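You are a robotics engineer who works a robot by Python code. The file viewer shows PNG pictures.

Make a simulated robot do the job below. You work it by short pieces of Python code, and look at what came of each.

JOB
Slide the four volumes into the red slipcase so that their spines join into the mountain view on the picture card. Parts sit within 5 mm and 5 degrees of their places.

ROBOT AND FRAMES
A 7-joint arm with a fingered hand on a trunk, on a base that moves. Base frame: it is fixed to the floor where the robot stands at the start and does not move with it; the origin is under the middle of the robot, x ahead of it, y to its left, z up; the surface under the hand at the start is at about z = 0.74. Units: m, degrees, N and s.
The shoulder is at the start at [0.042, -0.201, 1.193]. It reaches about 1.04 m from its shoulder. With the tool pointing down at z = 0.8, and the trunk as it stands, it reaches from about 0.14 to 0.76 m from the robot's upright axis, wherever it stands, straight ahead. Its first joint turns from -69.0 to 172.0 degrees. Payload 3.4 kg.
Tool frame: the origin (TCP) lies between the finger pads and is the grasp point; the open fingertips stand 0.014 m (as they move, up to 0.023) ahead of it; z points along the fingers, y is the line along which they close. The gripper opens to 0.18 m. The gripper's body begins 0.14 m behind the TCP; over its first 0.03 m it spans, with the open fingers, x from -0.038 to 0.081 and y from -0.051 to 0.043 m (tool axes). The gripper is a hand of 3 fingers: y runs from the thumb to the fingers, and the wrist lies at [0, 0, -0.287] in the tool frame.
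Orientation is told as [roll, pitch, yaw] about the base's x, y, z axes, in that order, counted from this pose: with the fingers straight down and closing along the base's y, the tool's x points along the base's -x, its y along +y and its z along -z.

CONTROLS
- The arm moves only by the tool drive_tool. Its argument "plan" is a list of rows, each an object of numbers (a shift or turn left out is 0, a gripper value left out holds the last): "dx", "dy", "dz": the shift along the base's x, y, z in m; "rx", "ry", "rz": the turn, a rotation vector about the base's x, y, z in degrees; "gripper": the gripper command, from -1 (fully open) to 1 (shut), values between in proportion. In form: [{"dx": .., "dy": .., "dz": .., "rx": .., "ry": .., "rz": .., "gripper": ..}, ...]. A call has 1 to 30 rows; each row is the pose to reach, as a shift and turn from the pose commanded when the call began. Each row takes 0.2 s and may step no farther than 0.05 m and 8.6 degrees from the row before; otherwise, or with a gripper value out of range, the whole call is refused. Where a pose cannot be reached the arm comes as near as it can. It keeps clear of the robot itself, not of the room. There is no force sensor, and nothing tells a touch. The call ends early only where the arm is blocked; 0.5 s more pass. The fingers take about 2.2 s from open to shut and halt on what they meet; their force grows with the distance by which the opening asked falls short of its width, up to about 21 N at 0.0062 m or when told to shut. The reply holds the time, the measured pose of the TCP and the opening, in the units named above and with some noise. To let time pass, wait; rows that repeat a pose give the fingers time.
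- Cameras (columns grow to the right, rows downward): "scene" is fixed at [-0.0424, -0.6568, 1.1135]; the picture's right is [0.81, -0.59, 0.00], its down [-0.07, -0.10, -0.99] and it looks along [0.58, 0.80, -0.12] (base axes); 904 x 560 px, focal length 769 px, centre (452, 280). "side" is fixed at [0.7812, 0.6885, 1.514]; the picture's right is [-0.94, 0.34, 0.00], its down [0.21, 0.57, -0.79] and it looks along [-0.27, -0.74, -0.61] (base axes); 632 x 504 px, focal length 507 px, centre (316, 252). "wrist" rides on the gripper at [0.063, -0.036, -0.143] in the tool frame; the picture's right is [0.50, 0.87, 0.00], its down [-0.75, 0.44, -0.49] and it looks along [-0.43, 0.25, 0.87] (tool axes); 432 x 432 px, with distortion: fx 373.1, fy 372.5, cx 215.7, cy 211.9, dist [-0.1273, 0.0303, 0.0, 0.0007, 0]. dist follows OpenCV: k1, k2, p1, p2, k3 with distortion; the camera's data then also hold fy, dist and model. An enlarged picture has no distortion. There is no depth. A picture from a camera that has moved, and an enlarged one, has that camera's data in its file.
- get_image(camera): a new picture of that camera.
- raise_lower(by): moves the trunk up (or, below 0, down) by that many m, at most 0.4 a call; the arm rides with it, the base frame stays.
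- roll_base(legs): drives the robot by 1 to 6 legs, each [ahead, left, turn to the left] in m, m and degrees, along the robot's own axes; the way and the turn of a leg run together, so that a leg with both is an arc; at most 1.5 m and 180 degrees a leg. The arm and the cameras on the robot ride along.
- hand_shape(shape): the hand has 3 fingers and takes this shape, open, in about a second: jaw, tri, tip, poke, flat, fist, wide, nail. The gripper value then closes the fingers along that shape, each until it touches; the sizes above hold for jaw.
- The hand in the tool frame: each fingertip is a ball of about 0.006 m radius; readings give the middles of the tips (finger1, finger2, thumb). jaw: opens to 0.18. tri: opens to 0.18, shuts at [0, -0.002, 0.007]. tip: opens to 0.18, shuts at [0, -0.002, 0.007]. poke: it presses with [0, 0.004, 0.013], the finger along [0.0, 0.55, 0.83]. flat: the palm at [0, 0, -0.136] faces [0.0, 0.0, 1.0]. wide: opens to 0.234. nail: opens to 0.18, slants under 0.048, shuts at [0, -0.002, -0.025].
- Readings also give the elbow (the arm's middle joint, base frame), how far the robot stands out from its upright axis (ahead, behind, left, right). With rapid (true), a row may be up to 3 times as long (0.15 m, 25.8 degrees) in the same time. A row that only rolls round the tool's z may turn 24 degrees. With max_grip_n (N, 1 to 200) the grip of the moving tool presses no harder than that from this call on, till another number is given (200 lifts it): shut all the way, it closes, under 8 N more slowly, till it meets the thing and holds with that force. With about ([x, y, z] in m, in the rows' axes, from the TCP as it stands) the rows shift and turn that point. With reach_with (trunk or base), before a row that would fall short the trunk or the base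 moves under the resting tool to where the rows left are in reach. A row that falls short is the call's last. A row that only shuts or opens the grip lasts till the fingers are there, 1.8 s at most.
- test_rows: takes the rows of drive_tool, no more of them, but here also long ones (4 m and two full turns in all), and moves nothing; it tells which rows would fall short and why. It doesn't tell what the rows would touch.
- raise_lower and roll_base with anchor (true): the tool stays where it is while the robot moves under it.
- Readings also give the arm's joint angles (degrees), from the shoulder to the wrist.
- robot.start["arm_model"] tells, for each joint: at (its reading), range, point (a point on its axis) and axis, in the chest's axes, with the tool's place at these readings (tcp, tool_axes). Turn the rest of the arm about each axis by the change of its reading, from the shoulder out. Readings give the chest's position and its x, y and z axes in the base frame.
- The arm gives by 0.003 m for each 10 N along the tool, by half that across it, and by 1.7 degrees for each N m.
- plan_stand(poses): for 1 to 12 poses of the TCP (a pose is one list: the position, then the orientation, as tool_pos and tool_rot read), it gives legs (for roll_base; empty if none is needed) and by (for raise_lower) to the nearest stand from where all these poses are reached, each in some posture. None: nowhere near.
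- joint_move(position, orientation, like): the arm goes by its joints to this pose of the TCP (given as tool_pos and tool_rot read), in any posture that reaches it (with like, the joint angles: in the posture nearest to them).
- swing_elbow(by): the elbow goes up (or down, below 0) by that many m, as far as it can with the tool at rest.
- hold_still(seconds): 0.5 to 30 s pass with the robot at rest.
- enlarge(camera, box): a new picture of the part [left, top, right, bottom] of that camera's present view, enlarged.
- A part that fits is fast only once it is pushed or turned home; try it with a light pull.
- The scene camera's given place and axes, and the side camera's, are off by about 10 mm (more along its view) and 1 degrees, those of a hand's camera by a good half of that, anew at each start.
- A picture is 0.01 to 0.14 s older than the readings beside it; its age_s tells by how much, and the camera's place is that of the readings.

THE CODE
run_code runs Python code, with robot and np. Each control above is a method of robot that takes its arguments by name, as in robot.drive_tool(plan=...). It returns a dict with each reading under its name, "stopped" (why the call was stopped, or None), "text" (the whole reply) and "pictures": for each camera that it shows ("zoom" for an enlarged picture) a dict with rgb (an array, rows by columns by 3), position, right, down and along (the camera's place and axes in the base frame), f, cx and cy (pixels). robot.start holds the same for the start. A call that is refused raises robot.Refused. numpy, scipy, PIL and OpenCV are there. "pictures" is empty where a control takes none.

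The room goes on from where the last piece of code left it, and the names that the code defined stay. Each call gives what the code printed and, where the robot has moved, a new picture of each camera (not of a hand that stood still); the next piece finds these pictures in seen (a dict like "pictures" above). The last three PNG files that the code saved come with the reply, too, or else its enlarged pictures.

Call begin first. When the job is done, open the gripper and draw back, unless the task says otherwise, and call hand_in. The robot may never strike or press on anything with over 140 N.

Request:
begin()

```text
The code runs in /workdir/runs/start0.
time: 0.0
tool_pos: [0.4041, -0.2839, 1.1461]
tool_rot: [0.1, 0.0, -0.1]
gripper_width: 0.18
shape: jaw
fingertips: [[0.0833, 0.0482, 0.0074], [-0.0829, 0.048, 0.0067], [-0.0003, -0.0949, 0.0074]]
joint angles: [-2.2, 133.1, 17.9, 109.9, -47.1, 83.1, 116.8]
elbow: [0.101, -0.4746, 1.4564]
trunk travel left (down, up): [-0.3, 0.242]
robot x, y, heading: [0.0021, 0.0027, -0.1]
stands out: [0.495, 0.256, 0.239, 0.568]
chest position: [0.0242, -0.006, 1.193]
chest axes: [[0.9973, 0.0004, -0.0741], [0.0, 1.0, 0.0049], [0.0741, -0.0049, 0.9972]]
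at 0 s; pictures: scene, wrist, side
```

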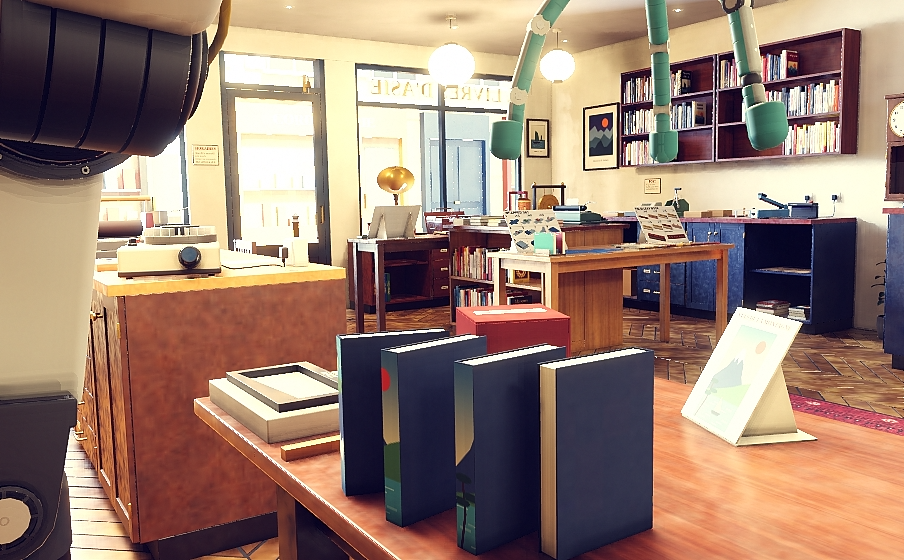

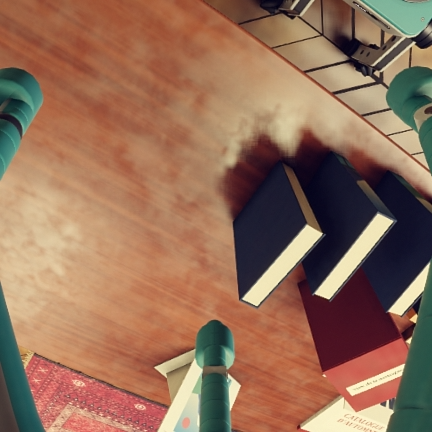

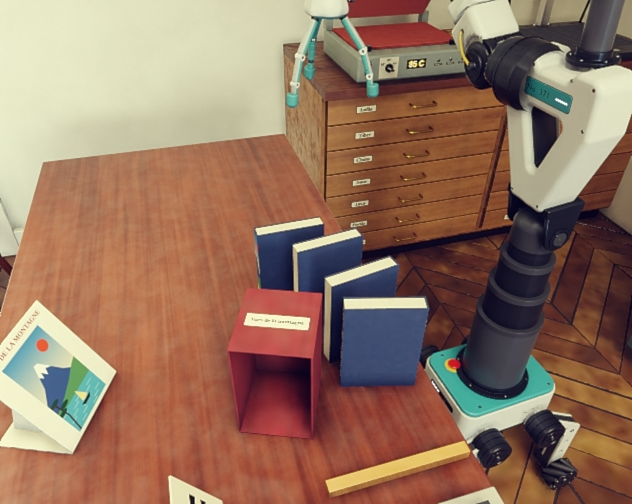

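```python
import numpy as np, cv2
from PIL import Image
print(robot.start.keys())
print(robot.start['arm_model'])
for k,v in robot.start['pictures'].items():
    print(k,{a:b for a,b in v.items() if a!='rgb'})
r=robot.enlarge(camera='scene',box=[320,290,680,560]); Image.fromarray(r['pictures']['zoom']['rgb']).save('a.png'); print({a:b for a,b in r['pictures']['zoom'].items() if a!='rgb'}, r['pictures']['zoom']['rgb'].shape)
r=robot.enlarge(camera='side',box=[0,290,160,470]); Image.fromarray(r['pictures']['zoom']['rgb']).save('b.png')
r=robot.enlarge(camera='side',box=[200,200,480,500]); Image.fromarray(r['pictures']['zoom']['rgb']).save('c.png')
```

```text
dict_keys(['stopped', 'text', 'time', 'tool_pos', 'tool_rot', 'gripper_width', 'shape', 'fingertips', 'joint angles', 'elbow', 'trunk travel left (down, up)', 'robot x, y, heading', 'stands out', 'chest position', 'chest axes', 'pictures', 'arm_model'])
{'at': [-2.17, 133.06, 17.87, 109.9, -47.13, 83.14, 116.81], 'range': [[-66.0, 170.0], [-23.0, 147.0], [-147.0, 147.0], [2.0, 144.0], [-164.0, 164.0], [-115.0, 115.0], [-172.0, 172.0]], 'point': [[0.0174, -0.1202, 0.001], [0.0174, -0.1952, 0.0014], [0.0202, -0.2791, 0.0806], [0.0575, -0.4683, 0.2714], [0.1703, -0.4373, 0.2879], [0.3565, -0.2705, 0.2716], [0.3606, -0.271, 0.2168]], 'axis': [[-0.0004, -1.0, 0.0049], [-0.9994, 0.0005, 0.0358], [0.0242, -0.7273, 0.6859], [-0.2816, 0.6534, 0.7027], [0.8937, 0.4451, -0.0557], [-0.4475, 0.8933, -0.0419], [0.0758, -0.0087, -0.9971]], 'slides': [False, False, False, False, False, False, False], 'tcp': [0.3782, -0.273, -0.0147], 'tool_axes': [[-0.9971, 0.0018, -0.0758], [0.0025, 1.0, -0.0086], [0.0758, -0.0087, -0.9971]]}
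scene {'position': array([-0.0424, -0.6568,  1.1135]), 'right': array([ 0.8083, -0.5887,  0.    ]), 'down': array([-0.0701, -0.0963, -0.9929]), 'along': array([ 0.5845,  0.8026, -0.1192]), 'f': 769.3, 'cx': 452.0, 'cy': 280.0, 'age_s': 0.034}
wrist {'position': array([ 0.3397, -0.3202,  1.2897]), 'right': array([-0.4982,  0.867 ,  0.0013]), 'down': array([0.7553, 0.4331, 0.4918]), 'along': array([ 0.4259,  0.2461, -0.8706]), 'f': 373.1, 'cx': 215.7, 'cy': 211.9, 'fy': 372.5, 'dist': array([-0.1273,  0.0303,  0.    ,  0.0007,  0.    ]), 'model': 'radial', 'age_s': 0.047}
side {'position': array([0.7812, 0.6885, 1.514 ]), 'right': array([-0.9397,  0.3419,  0.    ]), 'down': array([ 0.209 ,  0.5746, -0.7913]), 'along': array([-0.2705, -0.7436, -0.6115]), 'f': 506.6, 'cx': 316.0, 'cy': 252.0, 'age_s': 0.04}
{'position': array([-0.0424, -0.6568,  1.1135]), 'right': array([ 0.8083, -0.5887,  0.    ]), 'down': array([-0.0701, -0.0963, -0.9929]), 'along': array([ 0.5845,  0.8026, -0.1192]), 'f': 1595.6, 'cx': 352.4, 'cy': -20.7, 'age_s': 0.034} (560, 904, 3)
at 0 s; pictures: a.png, b.png, c.png
```

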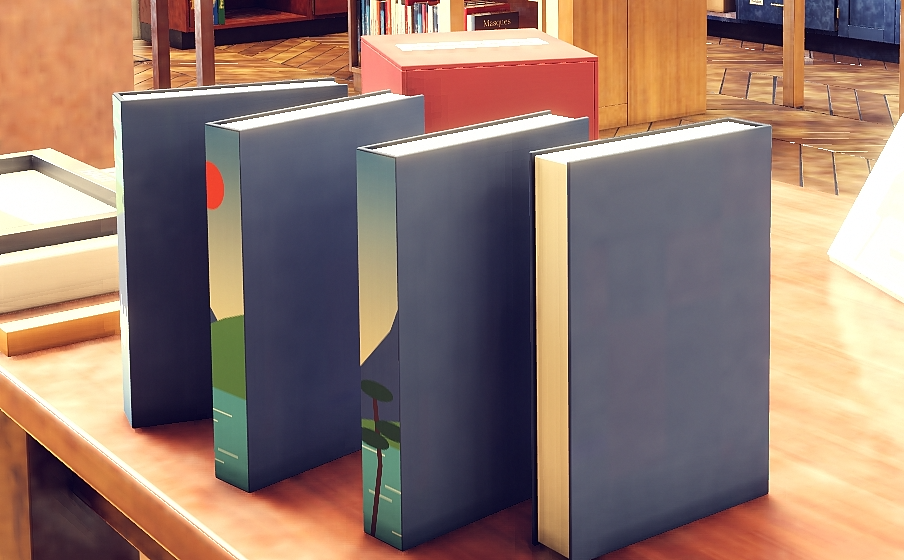

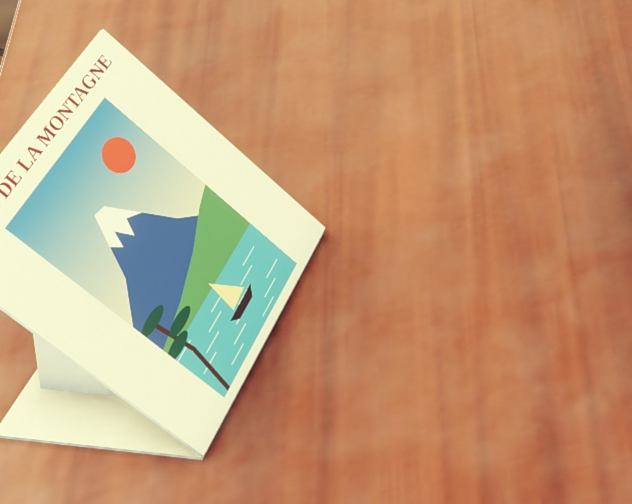

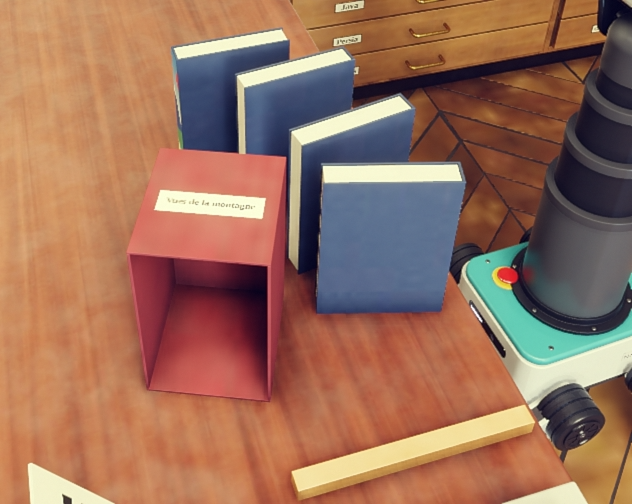

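```python
import pickle
P={}
def zoom(cam,box,name):
    r=robot.enlarge(camera=cam,box=box); p=r['pictures']['zoom']; P[name]=p
    Image.fromarray(p['rgb']).save(name+'.png'); print(name,p['rgb'].shape,p['f'],p['cx'],p['cy']); return p
zoom('side',[215,275,365,445],'s1')
zoom('side',[300,245,450,395],'s2')
zoom('side',[240,205,380,315],'s3')
```

```text
s1 (504, 632, 3) 1501.8 393.1 -68.2
s2 (504, 632, 3) 1702.1 117.8 23.5
s3 (504, 632, 3) 2286.8 343.1 215.9
at 0 s; pictures: s1.png, s2.png, s3.png
```

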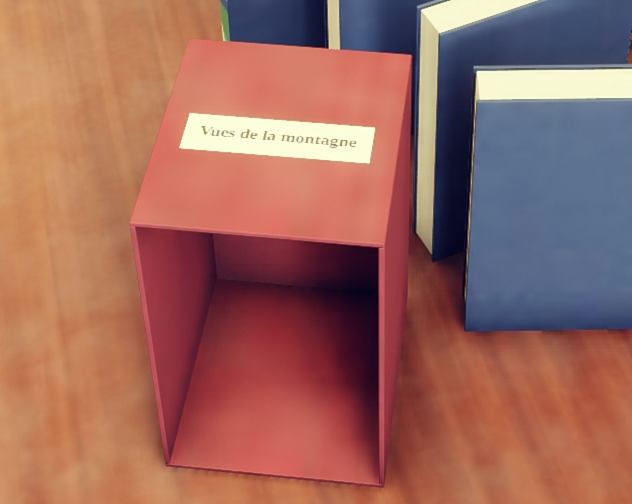

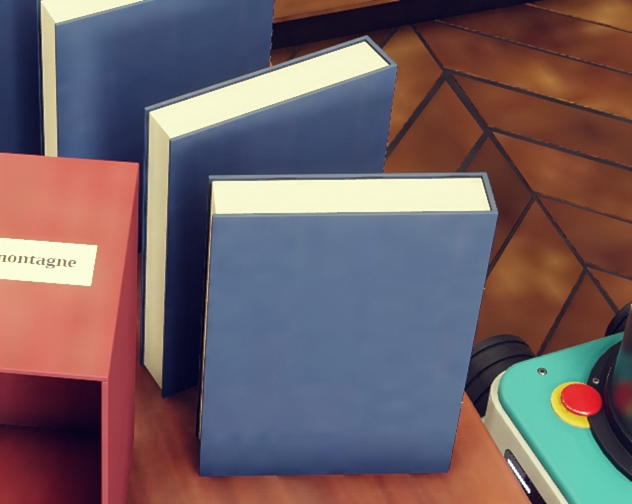

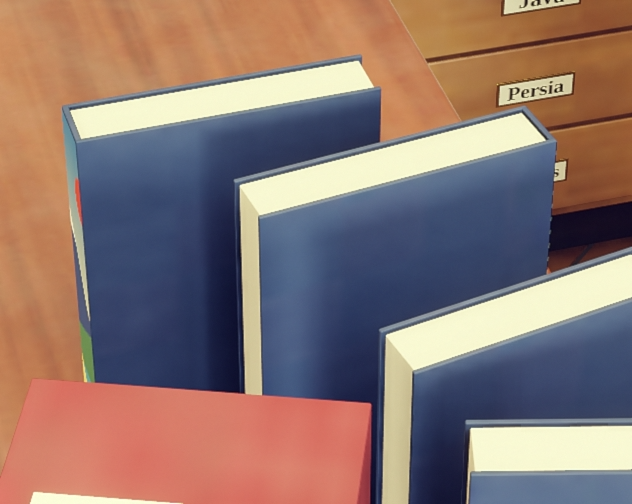

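```python
zoom('scene',[320,320,500,540],'c1')
zoom('scene',[430,295,670,400],'c2')
zoom('scene',[660,295,840,455],'c3')
```

```text
c1 (560, 904, 3) 1958.2 558.9 -101.8
c2 (560, 904, 3) 2897.7 82.9 25.8
c3 (560, 904, 3) 2692.5 -591.0 -52.5
at 0 s; pictures: c1.png, c2.png, c3.png
```

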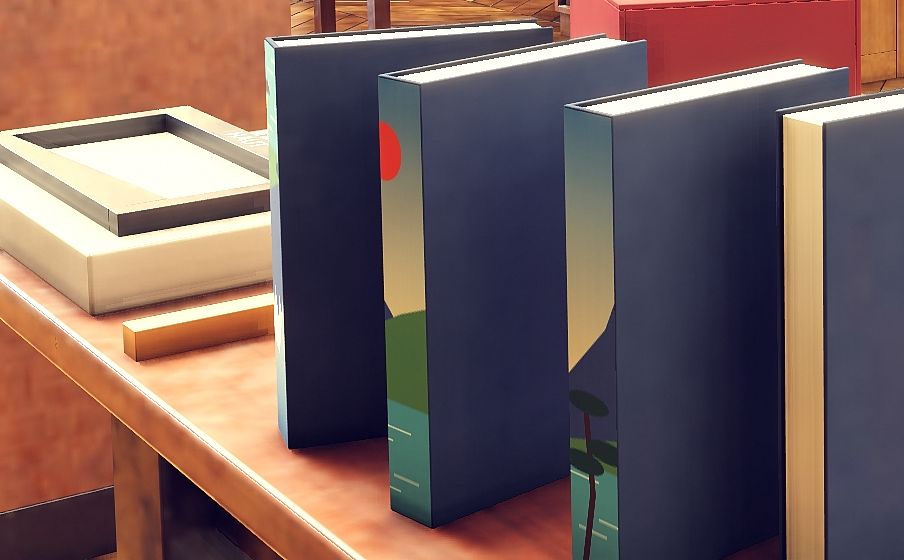

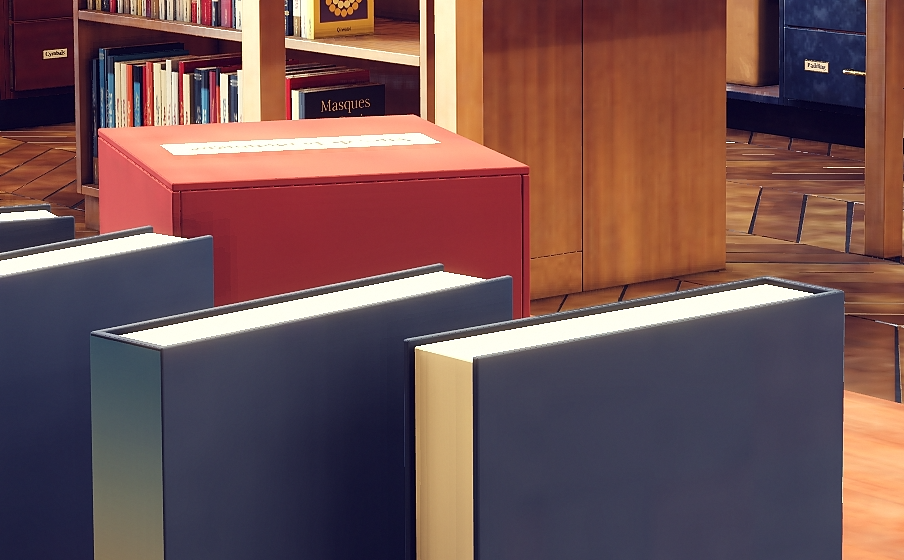

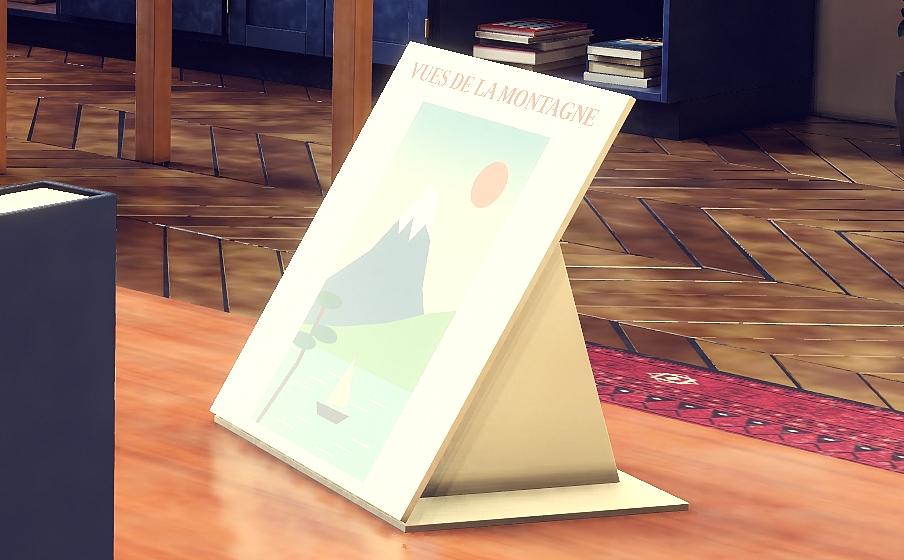

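```python
def ray(p,u,v):
    if 'dist' in p and p.get('dist') is not None:
        K=np.array([[p['f'],0,p['cx']],[0,p.get('fy',p['f']),p['cy']],[0,0,1]])
        x,y=cv2.undistortPoints(np.array([[[u,v]]],float),K,np.array(p['dist'],float))[0,0]
    else:
        x=(u-p['cx'])/p['f']; y=(v-p['cy'])/p.get('fy',p['f'])
    d=np.array(p['along'])+x*np.array(p['right'])+y*np.array(p['down'])
    return np.array(p['position'],float), d/np.linalg.norm(d)
def tri(obs):
    A=np.zeros((3,3));b=np.zeros(3);R=[ray(*o) for o in obs]
    for o,d in R:
        M=np.eye(3)-np.outer(d,d);A+=M;b+=M@o
    X=np.linalg.solve(A,b)
    return X,[round(float(np.linalg.norm(np.cross(X-o,d))),4) for o,d in R]
def onz(p,u,v,z):
    o,d=ray(p,u,v); return o+d*(z-o[2])/d[2]
def proj(p,X):
    X=np.atleast_2d(X)-np.array(p['position']); c=np.stack([X@np.array(p['right']),X@np.array(p['down']),X@np.array(p['along'])],1)
    if 'dist' in p and p.get('dist') is not None:
        K=np.array([[p['f'],0,p['cx']],[0,p.get('fy',p['f']),p['cy']],[0,0,1]])
        return cv2.projectPoints(c,np.zeros(3),np.zeros(3),K,np.array(p['dist'],float))[0][:,0]
    return np.stack([p['cx']+p['f']*c[:,0]/c[:,2],p['cy']+p.get('fy',p['f'])*c[:,1]/c[:,2]],1)
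np.set_printoptions(precision=4,suppress=True)
for n,a,b in [('back -x',(412,54),(172,184)),('back +x',(189,40),(529,166)),('front -x',(385,246),(98,129)),('front +x',(131,225),(415,114))]:
    print(n,tri([(P['s1'],*a),(P['c2'],*b)]))
print(onz(P['s1'],166,466,0.74),onz(P['s1'],384,486,0.74))
# book3 (nearest scene)
for n,a,b in [('b3 spine -y',(63,105),(843,290)),('b3 spine +y',(78,141),(769,277)),('b3 fore -y',(361,56),(475,358)),('b3 fore +y',(380,88),(405,340)),
  ('b1 spine -y',(526,107),(162,348)),('b1 spine +y',(557,140),(91,333)),('b1 fore -y',(235,180),(512,276)),('b1 fore +y',(259,217),(442,264))]:
    print(n,tri([(P['s3'],*a),(P['c2'],*b)]))
for n,a,b in [('b4 spine -y',(367,36),(420,83)),('b4 spine +y',(397,66),(379,75)),('b4 fore -y',(145,108),(646,40)),('b4 fore +y',(170,141),(605,34)),
  ('b2 spine -y',(486,173),(274,40)),('b2 spine +y',(498,213),(264,38)),('b2 fore -y',(209,176),(551,28)),('b2 fore +y',(213,216),(535,20))]:
    print(n,tri([(P['s2'],*a),(P['c1'],*b)]))
```

```text
back -x (array([0.5552, 0.1071, 0.944 ]), [0.0033, 0.0033])
back +x (array([0.6712, 0.0553, 0.9461]), [0.0026, 0.0026])
front -x (array([0.6153, 0.2305, 0.9416]), [0.0035, 0.0035])
front +x (array([0.7303, 0.1774, 0.9443]), [0.003, 0.003])
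[0.7343 0.1763 0.74  ] [0.6204 0.2314 0.74  ]
b3 spine -y (array([ 0.615 , -0.1256,  0.9396]), [0.0008, 0.0008])
b3 spine +y (array([ 0.6154, -0.0982,  0.9388]), [0.0009, 0.0009])
b3 fore -y (array([ 0.4775, -0.1191,  0.9378]), [0.0015, 0.0015])
b3 fore +y (array([ 0.478 , -0.0921,  0.9376]), [0.0019, 0.0019])
b1 spine -y (array([ 0.422 , -0.0583,  0.9365]), [0.002, 0.002])
b1 spine +y (array([ 0.4187, -0.0313,  0.936 ]), [0.0024, 0.0024])
b1 fore -y (array([ 0.5597, -0.049 ,  0.9378]), [0.0017, 0.0017])
b1 fore +y (array([ 0.5577, -0.0216,  0.9373]), [0.0021, 0.0021])
b4 spine -y (array([0.3973, 0.0433, 0.9347]), [0.0029, 0.0029])
b4 spine +y (array([0.3933, 0.0711, 0.9338]), [0.0027, 0.0027])
b4 fore -y (array([0.5348, 0.0605, 0.9358]), [0.0029, 0.0029])
b4 fore +y (array([0.5314, 0.0879, 0.9347]), [0.003, 0.003])
b2 spine -y (array([0.3909, 0.1631, 0.9349]), [0.0032, 0.0032])
b2 spine +y (array([0.3977, 0.1871, 0.9314]), [0.0029, 0.0029])
b2 fore -y (array([0.5218, 0.1185, 0.9341]), [0.0036, 0.0036])
b2 fore +y (array([0.5305, 0.1446, 0.9332]), [0.0035, 0.0035])
at 0 s; pictures: none, as the robot has not moved
```

```python
S=robot.start['pictures']['side']; C=robot.start['pictures']['scene']; W=robot.start['pictures']['wrist']
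for n,uv in [('edge far',(284,134)),('edge',(430,375)),('edge near',(490,480)),('far corner',(43,162)),('bar a',(328,496)),('bar b',(470,457)),('card',(72,452)),('card',(116,372)),('card',(0,446))]:
    print(n,onz(S,*uv,0.74))
for n,uv in [('corner',(195,400)),('edge',(390,558)),('bar',(286,461)),('bookpile',(269,443)),('bookpile',(210,400))]:
    print(n,onz(C,*uv,0.74))
zoom('side',[225,400,330,460],'s4')
zoom('side',[222,320,327,380],'s5')
zoom('side',[100,380,560,504],'s6')
n=np.array([0.438,0.899,0])
for yaw in [64,-116]:
  print(robot.plan_stand(poses=[[0.74,0.33,0.93,0,0,yaw],[0.70,0.25,0.92,0,0,yaw],[0.47,-0.04,0.92,0,0,0]])['text'])
```

```text
edge far [ 0.3104 -0.9404  0.74  ]
edge [0.3659 0.1808 0.74  ]
edge near [0.3819 0.3945 0.74  ]
far corner [ 1.1079 -1.0043  0.74  ]
bar a [0.6314 0.3308 0.74  ]
bar b [0.3894 0.3503 0.74  ]
card [1.0029 0.1176 0.74  ]
card [ 0.9265 -0.0308  0.74  ]
card [1.1161 0.0649 0.74  ]
corner [0.3712 0.6845 0.74  ]
edge [ 0.3436 -0.0198  0.74  ]
bar [0.3743 0.3034 0.74  ]
bookpile [0.3853 0.3883 0.74  ]
bookpile [0.3927 0.6688 0.74  ]
s4 (504, 632, 3) 3049.1 547.7 -819.4
s5 (504, 632, 3) 3049.1 565.8 -337.9
s6 (504, 632, 3) 696.0 296.8 157.8
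legs: [[0.15, 0.3, 0.0]]
by: 0.0
legs: [[0.15, 0.3, 0.0]]
by: 0.0
at 0 s; pictures: scene, wrist, side, s4.png, s5.png, s6.png
```

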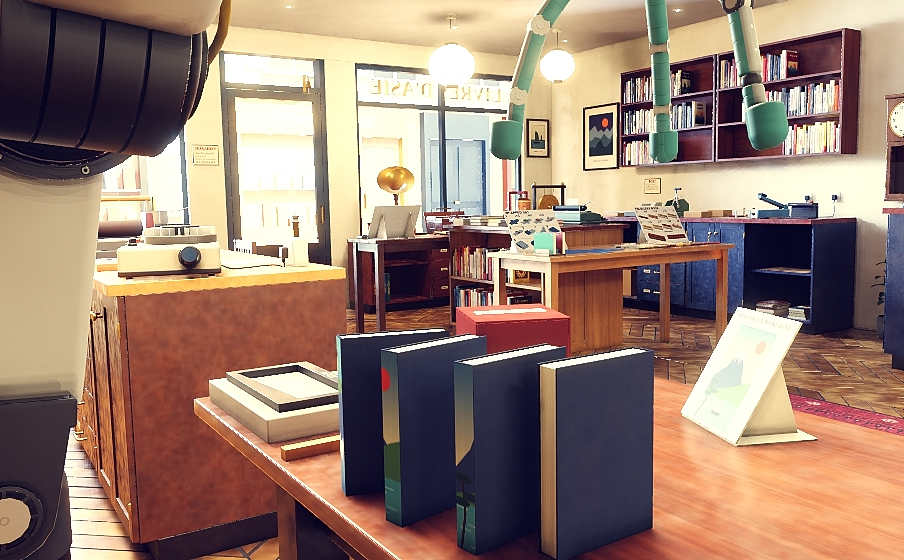

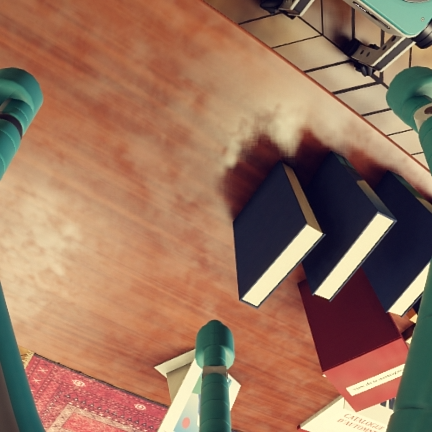

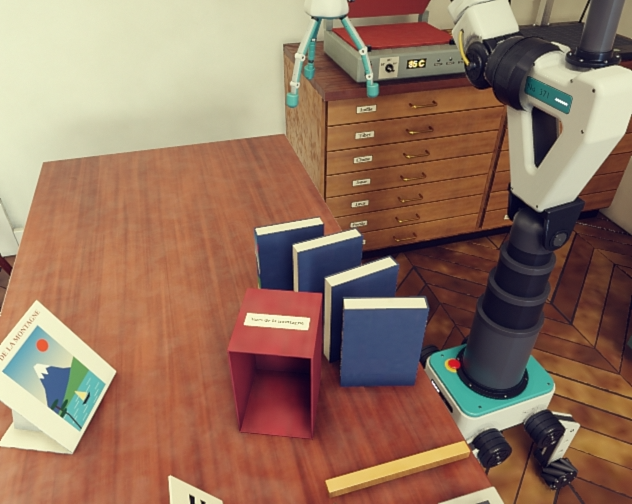

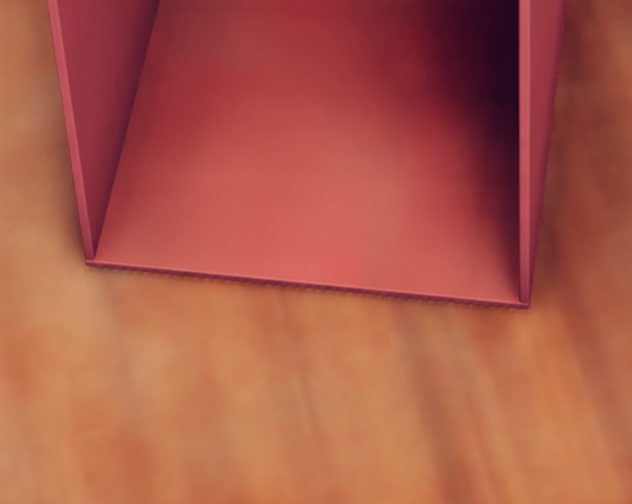

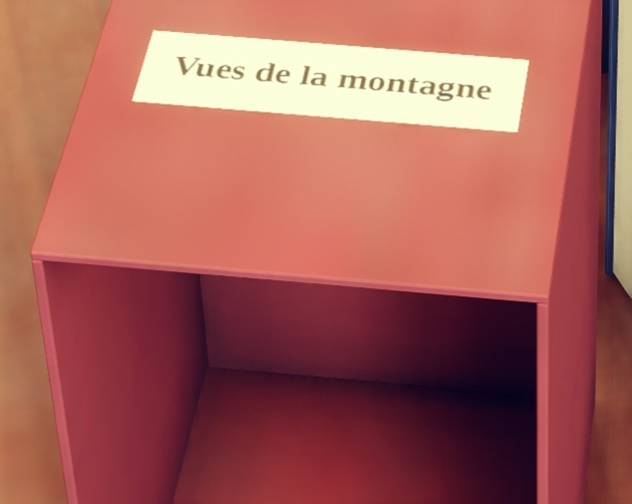

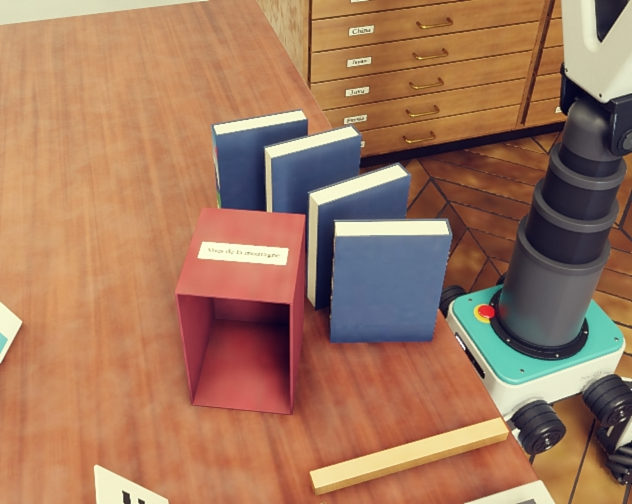

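```python
from scipy.spatial.transform import Rotation as Rot
from scipy.optimize import least_squares
AM=robot.start['arm_model']
R0=np.diag([-1.,1,-1])
def rpy2R(rpy): return Rot.from_euler('xyz',rpy,degrees=True).as_matrix()@R0
def R2rpy(R): return Rot.from_matrix(R@R0.T).as_euler('xyz',degrees=True)
def fk(q):
    R=np.eye(3);t=np.zeros(3);pts=[]
    for i in range(7):
        a=np.array(AM['axis'][i]);a=a/np.linalg.norm(a);p=np.array(AM['point'][i])
        pts.append(R@p+t)
        Ri=Rot.from_rotvec(a*np.radians(q[i]-AM['at'][i])).as_matrix()
        t=R@(p-Ri@p)+t;R=R@Ri
    return R@np.array(AM['tcp'])+t,R@np.array(AM['tool_axes']).T,pts
st=robot.start
p,R,pts=fk(st['joint angles']); Cx=np.array(st['chest axes']).T
print(Cx@p+st['chest position'],Cx@R, rpy2R(st['tool_rot']))
print('cabinet',onz(C,157,560,0),onz(C,278,530,0.0), onz(C,80,440,0.0))
print('leg',onz(C,277,480,0.7))
def pushpose(pos,tilt,roll=0):
    # tool z points toward -n, tilted from straight down by tilt
    R=rpy2R([0,0,-116+roll]); ax=np.cross([0,0,-1],-n); ax/=np.linalg.norm(ax)
    R=Rot.from_rotvec(ax*np.radians(tilt)).as_matrix()@R
    return list(pos)+list(R2rpy(R))
poses=[[0.78,0.33,0.93,0,0,-116],[0.70,0.25,0.92,0,0,-116],[0.47,-0.04,0.92,0,0,0],[0.55,-0.11,0.92,0,0,177],pushpose([0.78,0.31,0.8],35),pushpose([0.72,0.18,0.8],35)]
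print(robot.plan_stand(poses=poses)['text'])
```

```text
[ 0.4004 -0.2784  1.149 ] [[-1.      0.0013  0.002 ]
 [ 0.0012  1.     -0.0037]
 [-0.0019 -0.0037 -1.    ]] [[-1.      0.0017  0.    ]
 [ 0.0017  1.      0.0017]
 [-0.      0.0017 -1.    ]]
cabinet [0.5346 1.6446 0.    ] [0.9124 1.6224 0.    ] [0.5698 2.9918 0.    ]
leg [0.3767 0.3421 0.7   ]
legs: [[0.225, 0.3, 0.0], [0.0, 0.0, 15.0]]
by: -0.1
at 0 s; pictures: scene, wrist, side
```

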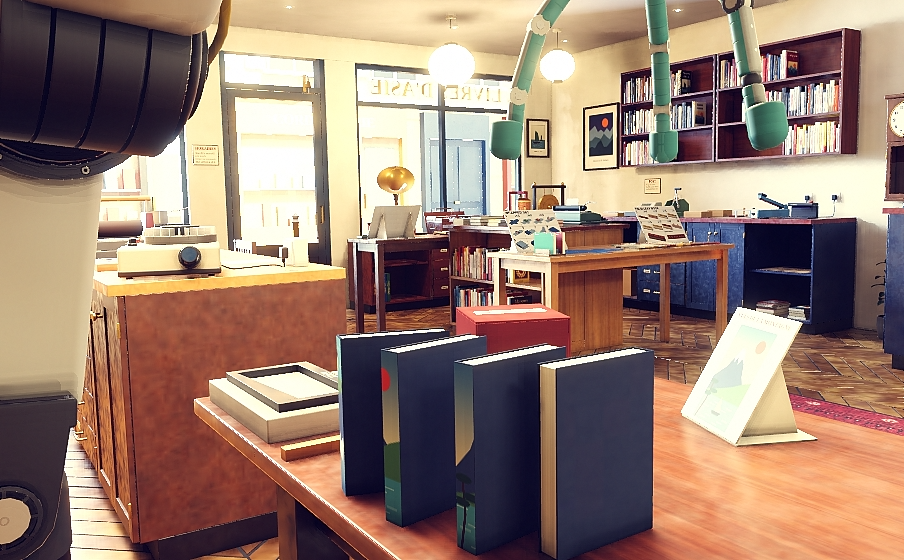

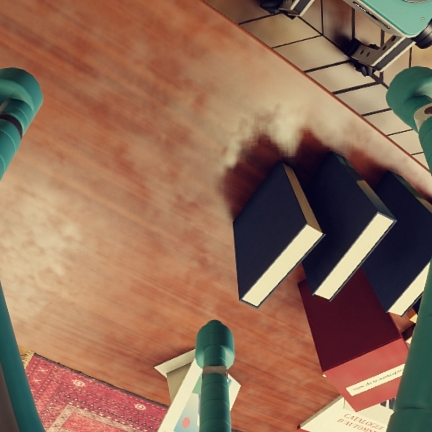

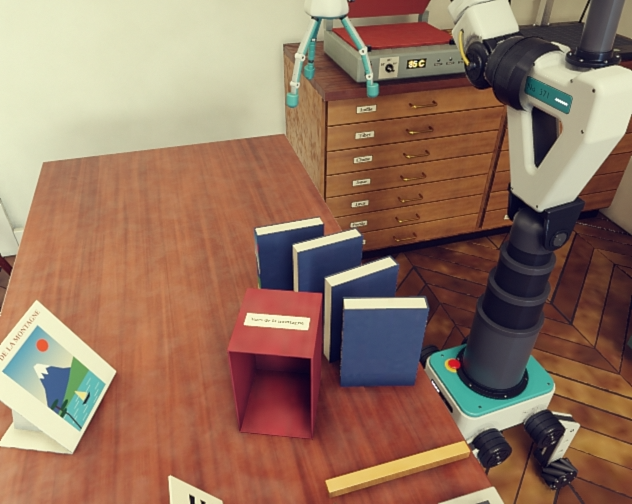

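```python
r=robot.roll_base(legs=[[0.0,0.38,0],[0.09,0,0]])
print(r['text'])
```

```text
time: 3.9
tool_pos: [0.4937, 0.0975, 1.147]
tool_rot: [0.1, 0.1, 0.1]
gripper_width: 0.18
shape: jaw
fingertips: [[0.0833, 0.0482, 0.0074], [-0.0829, 0.048, 0.0067], [-0.0003, -0.0949, 0.0074]]
joint angles: [-2.1, 132.9, 17.8, 109.9, -47.2, 83.2, 116.7]
elbow: [0.1902, -0.0954, 1.4554]
trunk travel left (down, up): [-0.3, 0.242]
robot x, y, heading: [0.0881, 0.3825, 0.2]
stands out: [0.495, 0.277, 0.247, 0.568]
chest position: [0.1147, 0.3759, 1.1951]
chest axes: [[0.9972, 0.0034, -0.0744], [-0.0032, 1.0, 0.0038], [0.0744, -0.0035, 0.9972]]
at 4 s; pictures: scene, wrist, side
```

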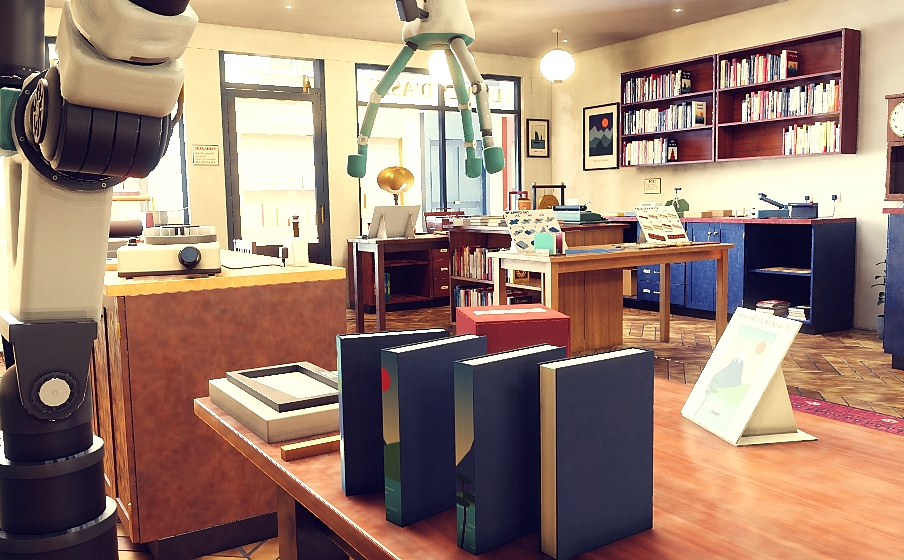

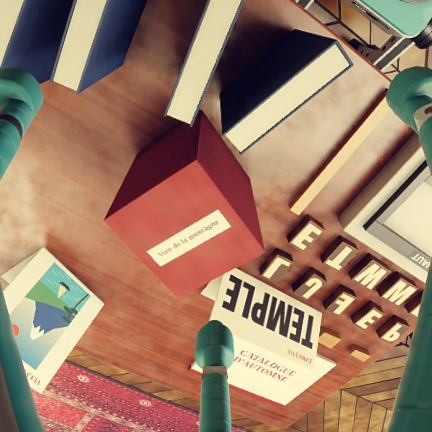

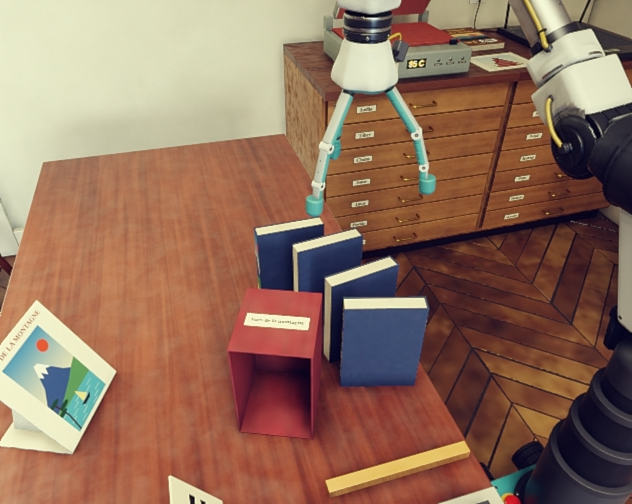

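```python
import time
last=r
CMD={'p':np.array(r['tool_pos'],float),'R':rpy2R(r['tool_rot'])}
def brief(r):
    print('t',r['time'],'pos',r['tool_pos'],'rot',r['tool_rot'],'w',r['gripper_width'],'q',r['joint angles'],'stop',r['stopped'])
def sync(r):
    CMD['p']=np.array(r['tool_pos'],float);CMD['R']=rpy2R(r['tool_rot'])
def rows_to(p=None,R=None,step=0.03,astep=6,grip=None,hold=0):
    p=CMD['p'] if p is None else np.array(p,float); R=CMD['R'] if R is None else R
    d=p-CMD['p']; rv=Rot.from_matrix(R@CMD['R'].T).as_rotvec(degrees=True)
    N=max(1,int(np.ceil(np.linalg.norm(d)/step-1e-9)),int(np.ceil(np.linalg.norm(rv)/astep-1e-9)))
    return d,rv,N
def go(p=None,R=None,step=0.03,astep=6,grip=None,quiet=False,**kw):
    global last
    if R is not None and np.ndim(R)==1: R=rpy2R(R)
    d,rv,N=rows_to(p,R,step,astep)
    done=0
    while done<N:
        k=min(30,N-done); plan=[]
        for i in range(1,k+1):
            a=d*i/N;b=rv*i/N
            row=dict(dx=float(a[0]),dy=float(a[1]),dz=float(a[2]),rx=float(b[0]),ry=float(b[1]),rz=float(b[2]))
            if grip is not None: row['gripper']=float(grip)
            plan.append(row)
        last=robot.drive_tool(plan=plan,**kw)
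        CMD['p']=CMD['p']+d*k/N; CMD['R']=Rot.from_rotvec(rv*k/N,degrees=True).as_matrix()@CMD['R']
        done+=k
        err=np.linalg.norm(np.array(last['tool_pos'])-CMD['p']); ae=Rot.from_matrix(rpy2R(last['tool_rot'])@CMD['R'].T).magnitude()*57.3
        if last['stopped'] or err>0.008 or ae>3:
            print('!!',last['text']); sync(last); raise RuntimeError('move fell short')
    if not quiet: brief(last)
    return last
def test(p,R):
    if np.ndim(R)==1: R=rpy2R(R)
    d,rv,N=rows_to(p,R)
    return robot.test_rows(plan=[dict(dx=d[0],dy=d[1],dz=d[2],rx=rv[0],ry=rv[1],rz=rv[2])])['text']
def mosaic(cam,box,nx,ny,name):
    l,t,rr,b=box; w=(rr-l)/nx; h=(b-t)/ny; T=[]
    for j in range(ny):
        for i in range(nx):
            res=robot.enlarge(camera=cam,box=[l+i*w,t+j*h,l+(i+1)*w,t+(j+1)*h]); T.append((res['pictures']['zoom'],res))
    f=T[0][0]['f']
    xs=[(-p['cx']/p['f'],(p['rgb'].shape[1]-p['cx'])/p['f'],-p['cy']/p['f'],(p['rgb'].shape[0]-p['cy'])/p['f']) for p,_ in T]; xs=np.array(xs)
    cx=-xs[:,0].min()*f; cy=-xs[:,2].min()*f; Wd=int(xs[:,1].max()*f+cx); H=int(xs[:,3].max()*f+cy)
    out=np.zeros((H,Wd,3),np.uint8)
    for p,_ in T:
        s=f/p['f']; M=np.array([[s,0,cx-s*p['cx']+0.5*(s-1)],[0,s,cy-s*p['cy']+0.5*(s-1)]])
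        im=cv2.warpAffine(p['rgb'],M,(Wd,H),borderMode=cv2.BORDER_REPLICATE); m=cv2.warpAffine(np.ones(p['rgb'].shape[:2],np.uint8),M,(Wd,H),flags=cv2.INTER_NEAREST)
        out[m>0]=im[m>0]
    q={k:np.mean([p[k] for p,_ in T],0) for k in ['position','right','down','along']}
    q.update(rgb=out,f=f,cx=cx,cy=cy,cam=cam,tool_pos=np.mean([x['tool_pos'] for _,x in T],0),tool_rot=T[0][1]['tool_rot'])
    P[name]=q; Image.fromarray(out).save(name+'.png'); print(name,out.shape,f,cx,cy,[round(p['f']) for p,_ in T])
    return q
go([0.44,-0.02,1.147],[0,0,0])
t0=time.time()
mosaic('wrist',[0,0,432,432],2,2,'w1'); print(time.time()-t0)
```

```text
t 6.3 pos [0.439, -0.018, 1.1466] rot [0.1, 0.1, 0.1] w 0.18 q [19.2, 117.9, 2.4, 109.5, -58.3, 97.4, 108.6] stop None
Traceback (most recent call last):
  File "code8", line 57, in <module>
    mosaic('wrist',[0,0,432,432],2,2,'w1'); print(time.time()-t0)
    ~~~~~~^^^^^^^^^^^^^^^^^^^^^^^^^^^^^^^^
  File "code8", line 52, in mosaic
    q.update(rgb=out,f=f,cx=cx,cy=cy,cam=cam,tool_pos=np.mean([x['tool_pos'] for _,x in T],0),tool_rot=T[0][1]['tool_rot'])
                                                               ~^^^^^^^^^^^^
KeyError: 'tool_pos'
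at 6 s; pictures: scene, wrist, side, 023_zoom.png, 024_zoom.png, 025_zoom.png
```

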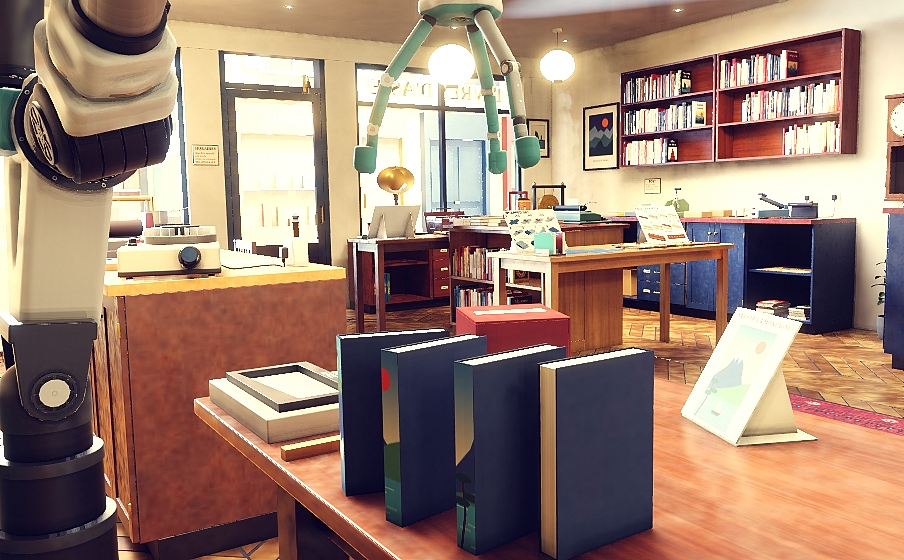

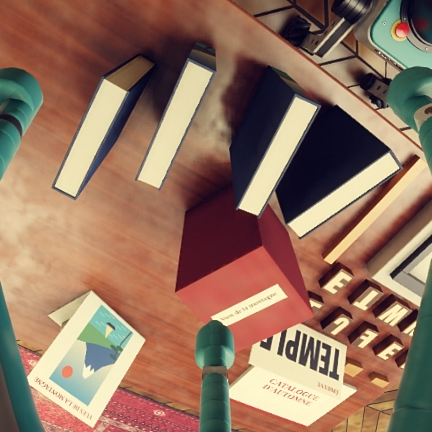

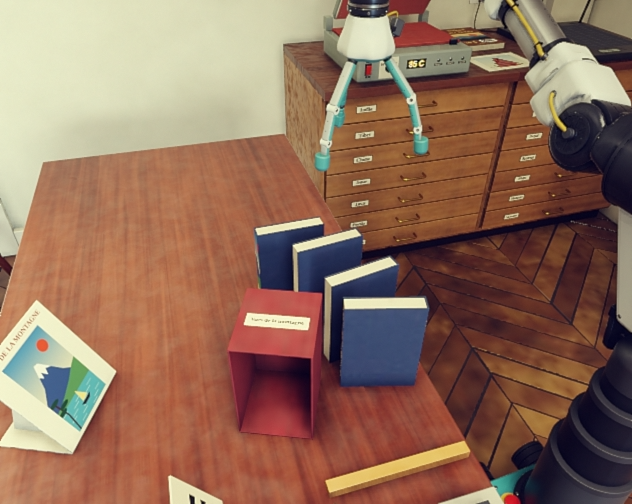

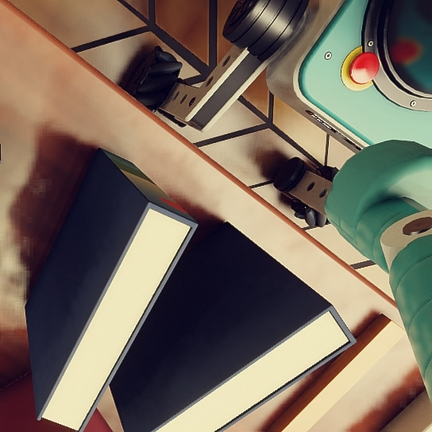

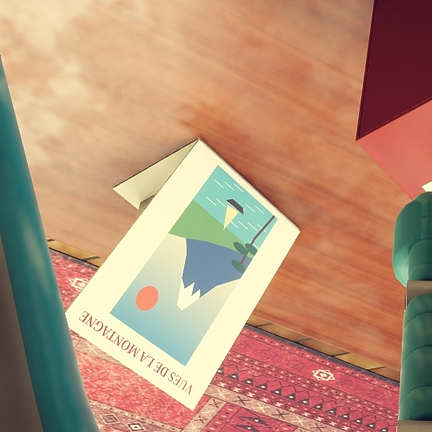

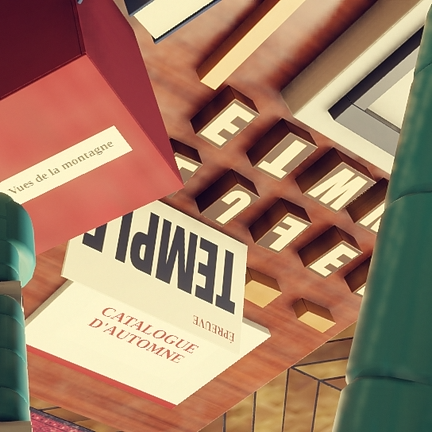

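```python
def mosaic(cam,box,nx,ny,name,save=True):
    l,t,rr,b=box; w=(rr-l)/nx; h=(b-t)/ny; T=[]
    for j in range(ny):
        for i in range(nx):
            T.append(robot.enlarge(camera=cam,box=[l+i*w,t+j*h,l+(i+1)*w,t+(j+1)*h])['pictures']['zoom'])
    f=T[0]['f']
    xs=np.array([(-p['cx']/p['f'],(p['rgb'].shape[1]-p['cx'])/p['f'],-p['cy']/p['f'],(p['rgb'].shape[0]-p['cy'])/p['f']) for p in T])
    cx=-xs[:,0].min()*f; cy=-xs[:,2].min()*f; Wd=int(xs[:,1].max()*f+cx+0.5); H=int(xs[:,3].max()*f+cy+0.5)
    out=np.zeros((H,Wd,3),np.uint8)
    for p in T:
        s=f/p['f']; M=np.array([[s,0,cx-s*p['cx']+0.5*(s-1)],[0,s,cy-s*p['cy']+0.5*(s-1)]])
        im=cv2.warpAffine(p['rgb'],M,(Wd,H),borderMode=cv2.BORDER_REPLICATE); m=cv2.warpAffine(np.ones(p['rgb'].shape[:2],np.uint8),M,(Wd,H),flags=cv2.INTER_NEAREST)
        out[m>0]=im[m>0]
    q={k:np.mean([p[k] for p in T],0) for k in ['position','right','down','along']}
    q.update(rgb=out,f=f,cx=cx,cy=cy,cam=cam,tool_pos=np.array(last['tool_pos']),tool_rot=last['tool_rot'])
    P[name]=q
    if save: Image.fromarray(out).save(name+'.png')
    print(name,out.shape,f,round(cx,1),round(cy,1),[round(p['f']) for p in T],'posstd',np.std([p['position'] for p in T],0))
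    return q
t0=time.time()
mosaic('wrist',[0,0,432,432],2,2,'w1'); print(time.time()-t0)
for i in range(3):
    brief(robot.hold_still(seconds=0.5))
print(test([0.72,0.33,1.12],[0,0,-116]))
print(test([0.72,0.33,1.12],[0,0,64]))
```

```text
w1 (866, 866, 3) 684.5 433.2 424.0 [684, 686, 681, 682] posstd [0. 0. 0.]
2.80055570602417
t 6.8 pos [0.4387, -0.0179, 1.1469] rot [0.1, 0.1, 0.1] w 0.18 q [19.3, 117.8, 2.4, 109.6, -58.3, 97.4, 108.6] stop None
t 7.3 pos [0.4387, -0.0179, 1.1469] rot [0.1, 0.1, 0.1] w 0.18 q [19.3, 117.9, 2.4, 109.6, -58.3, 97.4, 108.6] stop None
t 7.8 pos [0.4387, -0.0179, 1.1469] rot [0.1, 0.1, 0.1] w 0.18 q [19.2, 117.9, 2.4, 109.6, -58.3, 97.4, 108.6] stop None
would fall short: row 1 (row 1: joint 2, 7 at its end (1 is at the shoulder); short by 0.22 m and 57.0 degrees; another posture of the arm reaches the last pose; with reach_with the robot looks for a place from which the rows are in reach)
fingertips at the last pose, as now bent (base frame): [[0.798, 0.385, 1.114], [0.725, 0.236, 1.114], [0.632, 0.373, 1.114]]
would fall short: row 1 (row 1: joint 2 at its end (1 is at the shoulder); short by 0.087 m and 12.0 degrees; another posture of the arm reaches the last pose; with reach_with the robot looks for a place from which the rows are in reach)
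fingertips at the last pose, as now bent (base frame): [[0.639, 0.278, 1.114], [0.712, 0.427, 1.114], [0.805, 0.289, 1.114]]
at 8 s; pictures: scene, wrist, side, w1.png
```

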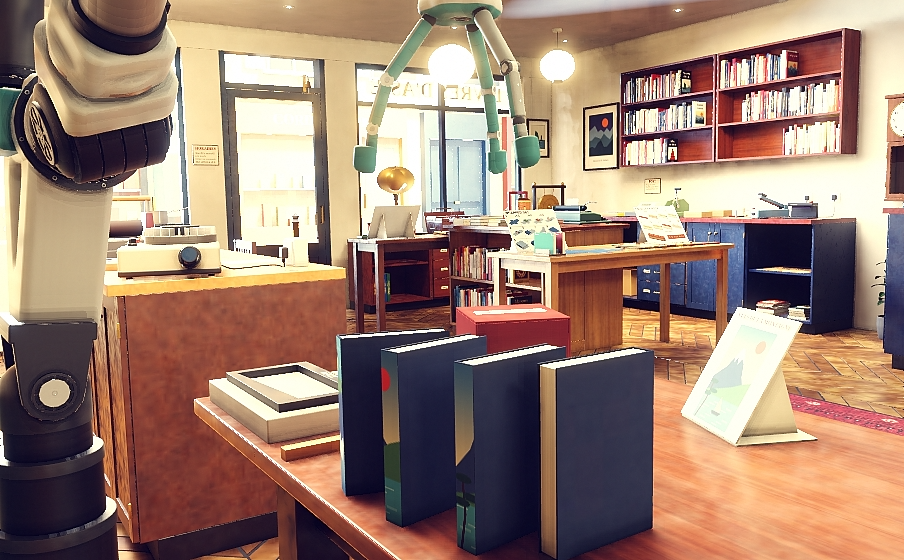

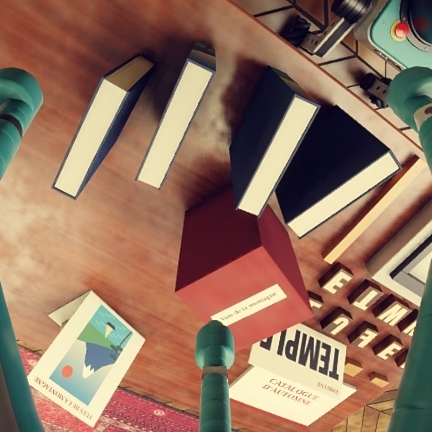

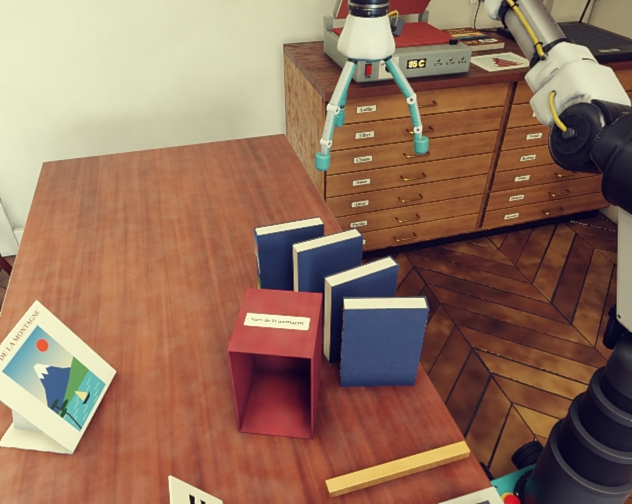

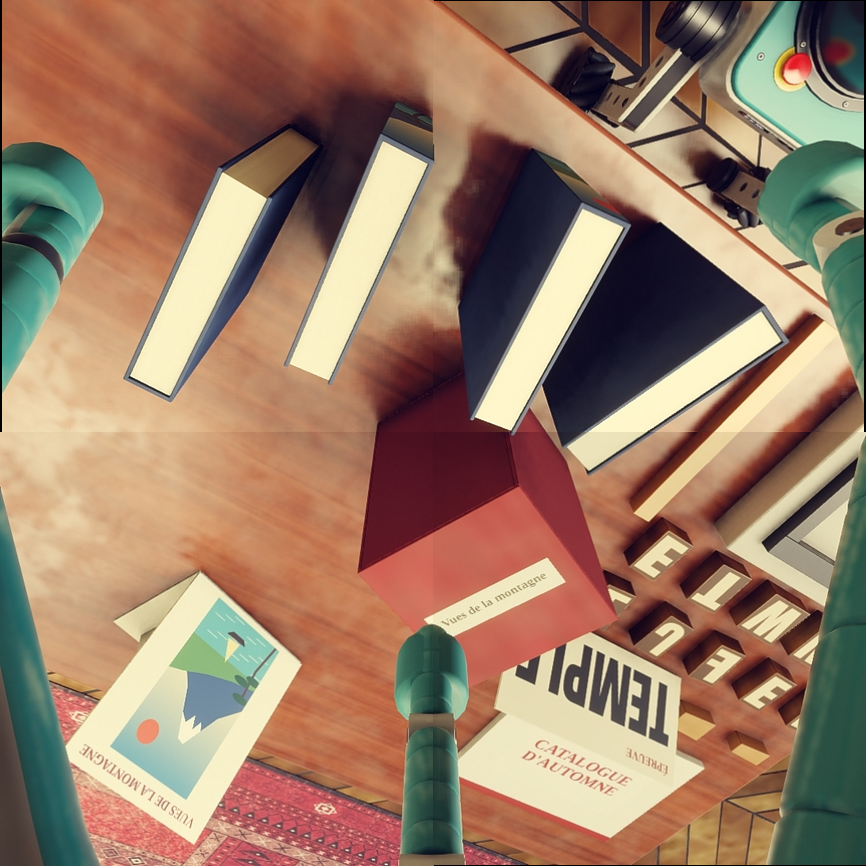

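```python
LO=np.array(AM['range'])[:,0];HI=np.array(AM['range'])[:,1]
def fkw(q,chest=None):
    cp,Cx=chest or (np.array(last['chest position']),np.array(last['chest axes']).T)
    p,R,pts=fk(q); return Cx@p+cp,Cx@R,[Cx@x+cp for x in pts]
def ik(p,R,q0,chest=None,wc=0.002):
    if np.ndim(R)==1: R=rpy2R(R)
    def f(q):
        a,b,_=fkw(q,chest)
        return np.r_[(a-p)*10,Rot.from_matrix(b@R.T).as_rotvec()*3,wc*((q-(LO+HI)/2)/((HI-LO)/2))**3*10]
    s=least_squares(f,np.clip(q0,LO+1,HI-1),bounds=(LO,HI),x_scale=50,max_nfev=60)
    return s.x,np.linalg.norm(s.fun[:3])/10,np.linalg.norm(s.fun[3:6])/3*57.3
rng=np.random.default_rng(0)
def sols(p,R,N=10,chest=None):
    out=[]
    for i in range(N):
        q,e,a=ik(np.array(p),R,rng.uniform(LO,HI),chest)
        if e<0.003 and a<1 and not any(np.abs(q-o).max()<15 for o in out):
            out.append(q); print('  ',q.round(0),'elbow',fkw(q,chest)[2][3].round(2))
    return out
for nm,p,R in [('ins',[0.77,0.30,0.93],[0,0,-116]),('ins flip',[0.77,0.30,0.93],[0,0,64]),('pick',[0.48,-0.04,0.92],[0,0,4]),('pick flip',[0.48,-0.04,0.92],[0,0,184])]:
    print(nm); sols(p,R)
```

```text
ins
   [ 101.   22. -100.   58.  -80.   87. -119.] elbow [0.5  0.07 1.23]
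ins flip
   [ 101.   22. -101.   58.  -80.   87.   61.] elbow [0.5  0.07 1.23]
   [102.  24. -98.  82.  97. -86. -97.] elbow [0.5  0.05 1.24]
pick
   [144.  -7. 131. 133.  60.  39.  -7.] elbow [0.4  0.2  1.47]
   [-19.  85.  28. 134.  90. -97. -52.] elbow [ 0.15 -0.21  1.17]
   [ -7.  89.  14. 112. -90.  93. 108.] elbow [ 0.16 -0.21  1.19]
   [  0. 112. -11. 113. -74.  68. 104.] elbow [ 0.17 -0.18  1.33]
pick flip
   [  6. 111. -10. 134. 100. -69. 126.] elbow [ 0.16 -0.18  1.33]
   [  79.  -23.   71.  112.  -82. -107.    0.] elbow [0.49 0.3  1.11]
   [ 22.  97. -19. 134.  94. -85. 128.] elbow [ 0.15 -0.2   1.24]
   [133. -16. 122. 134.  71.  52. 166.] elbow [0.44 0.26 1.42]
at 8 s; pictures: none, as the robot has not moved
```

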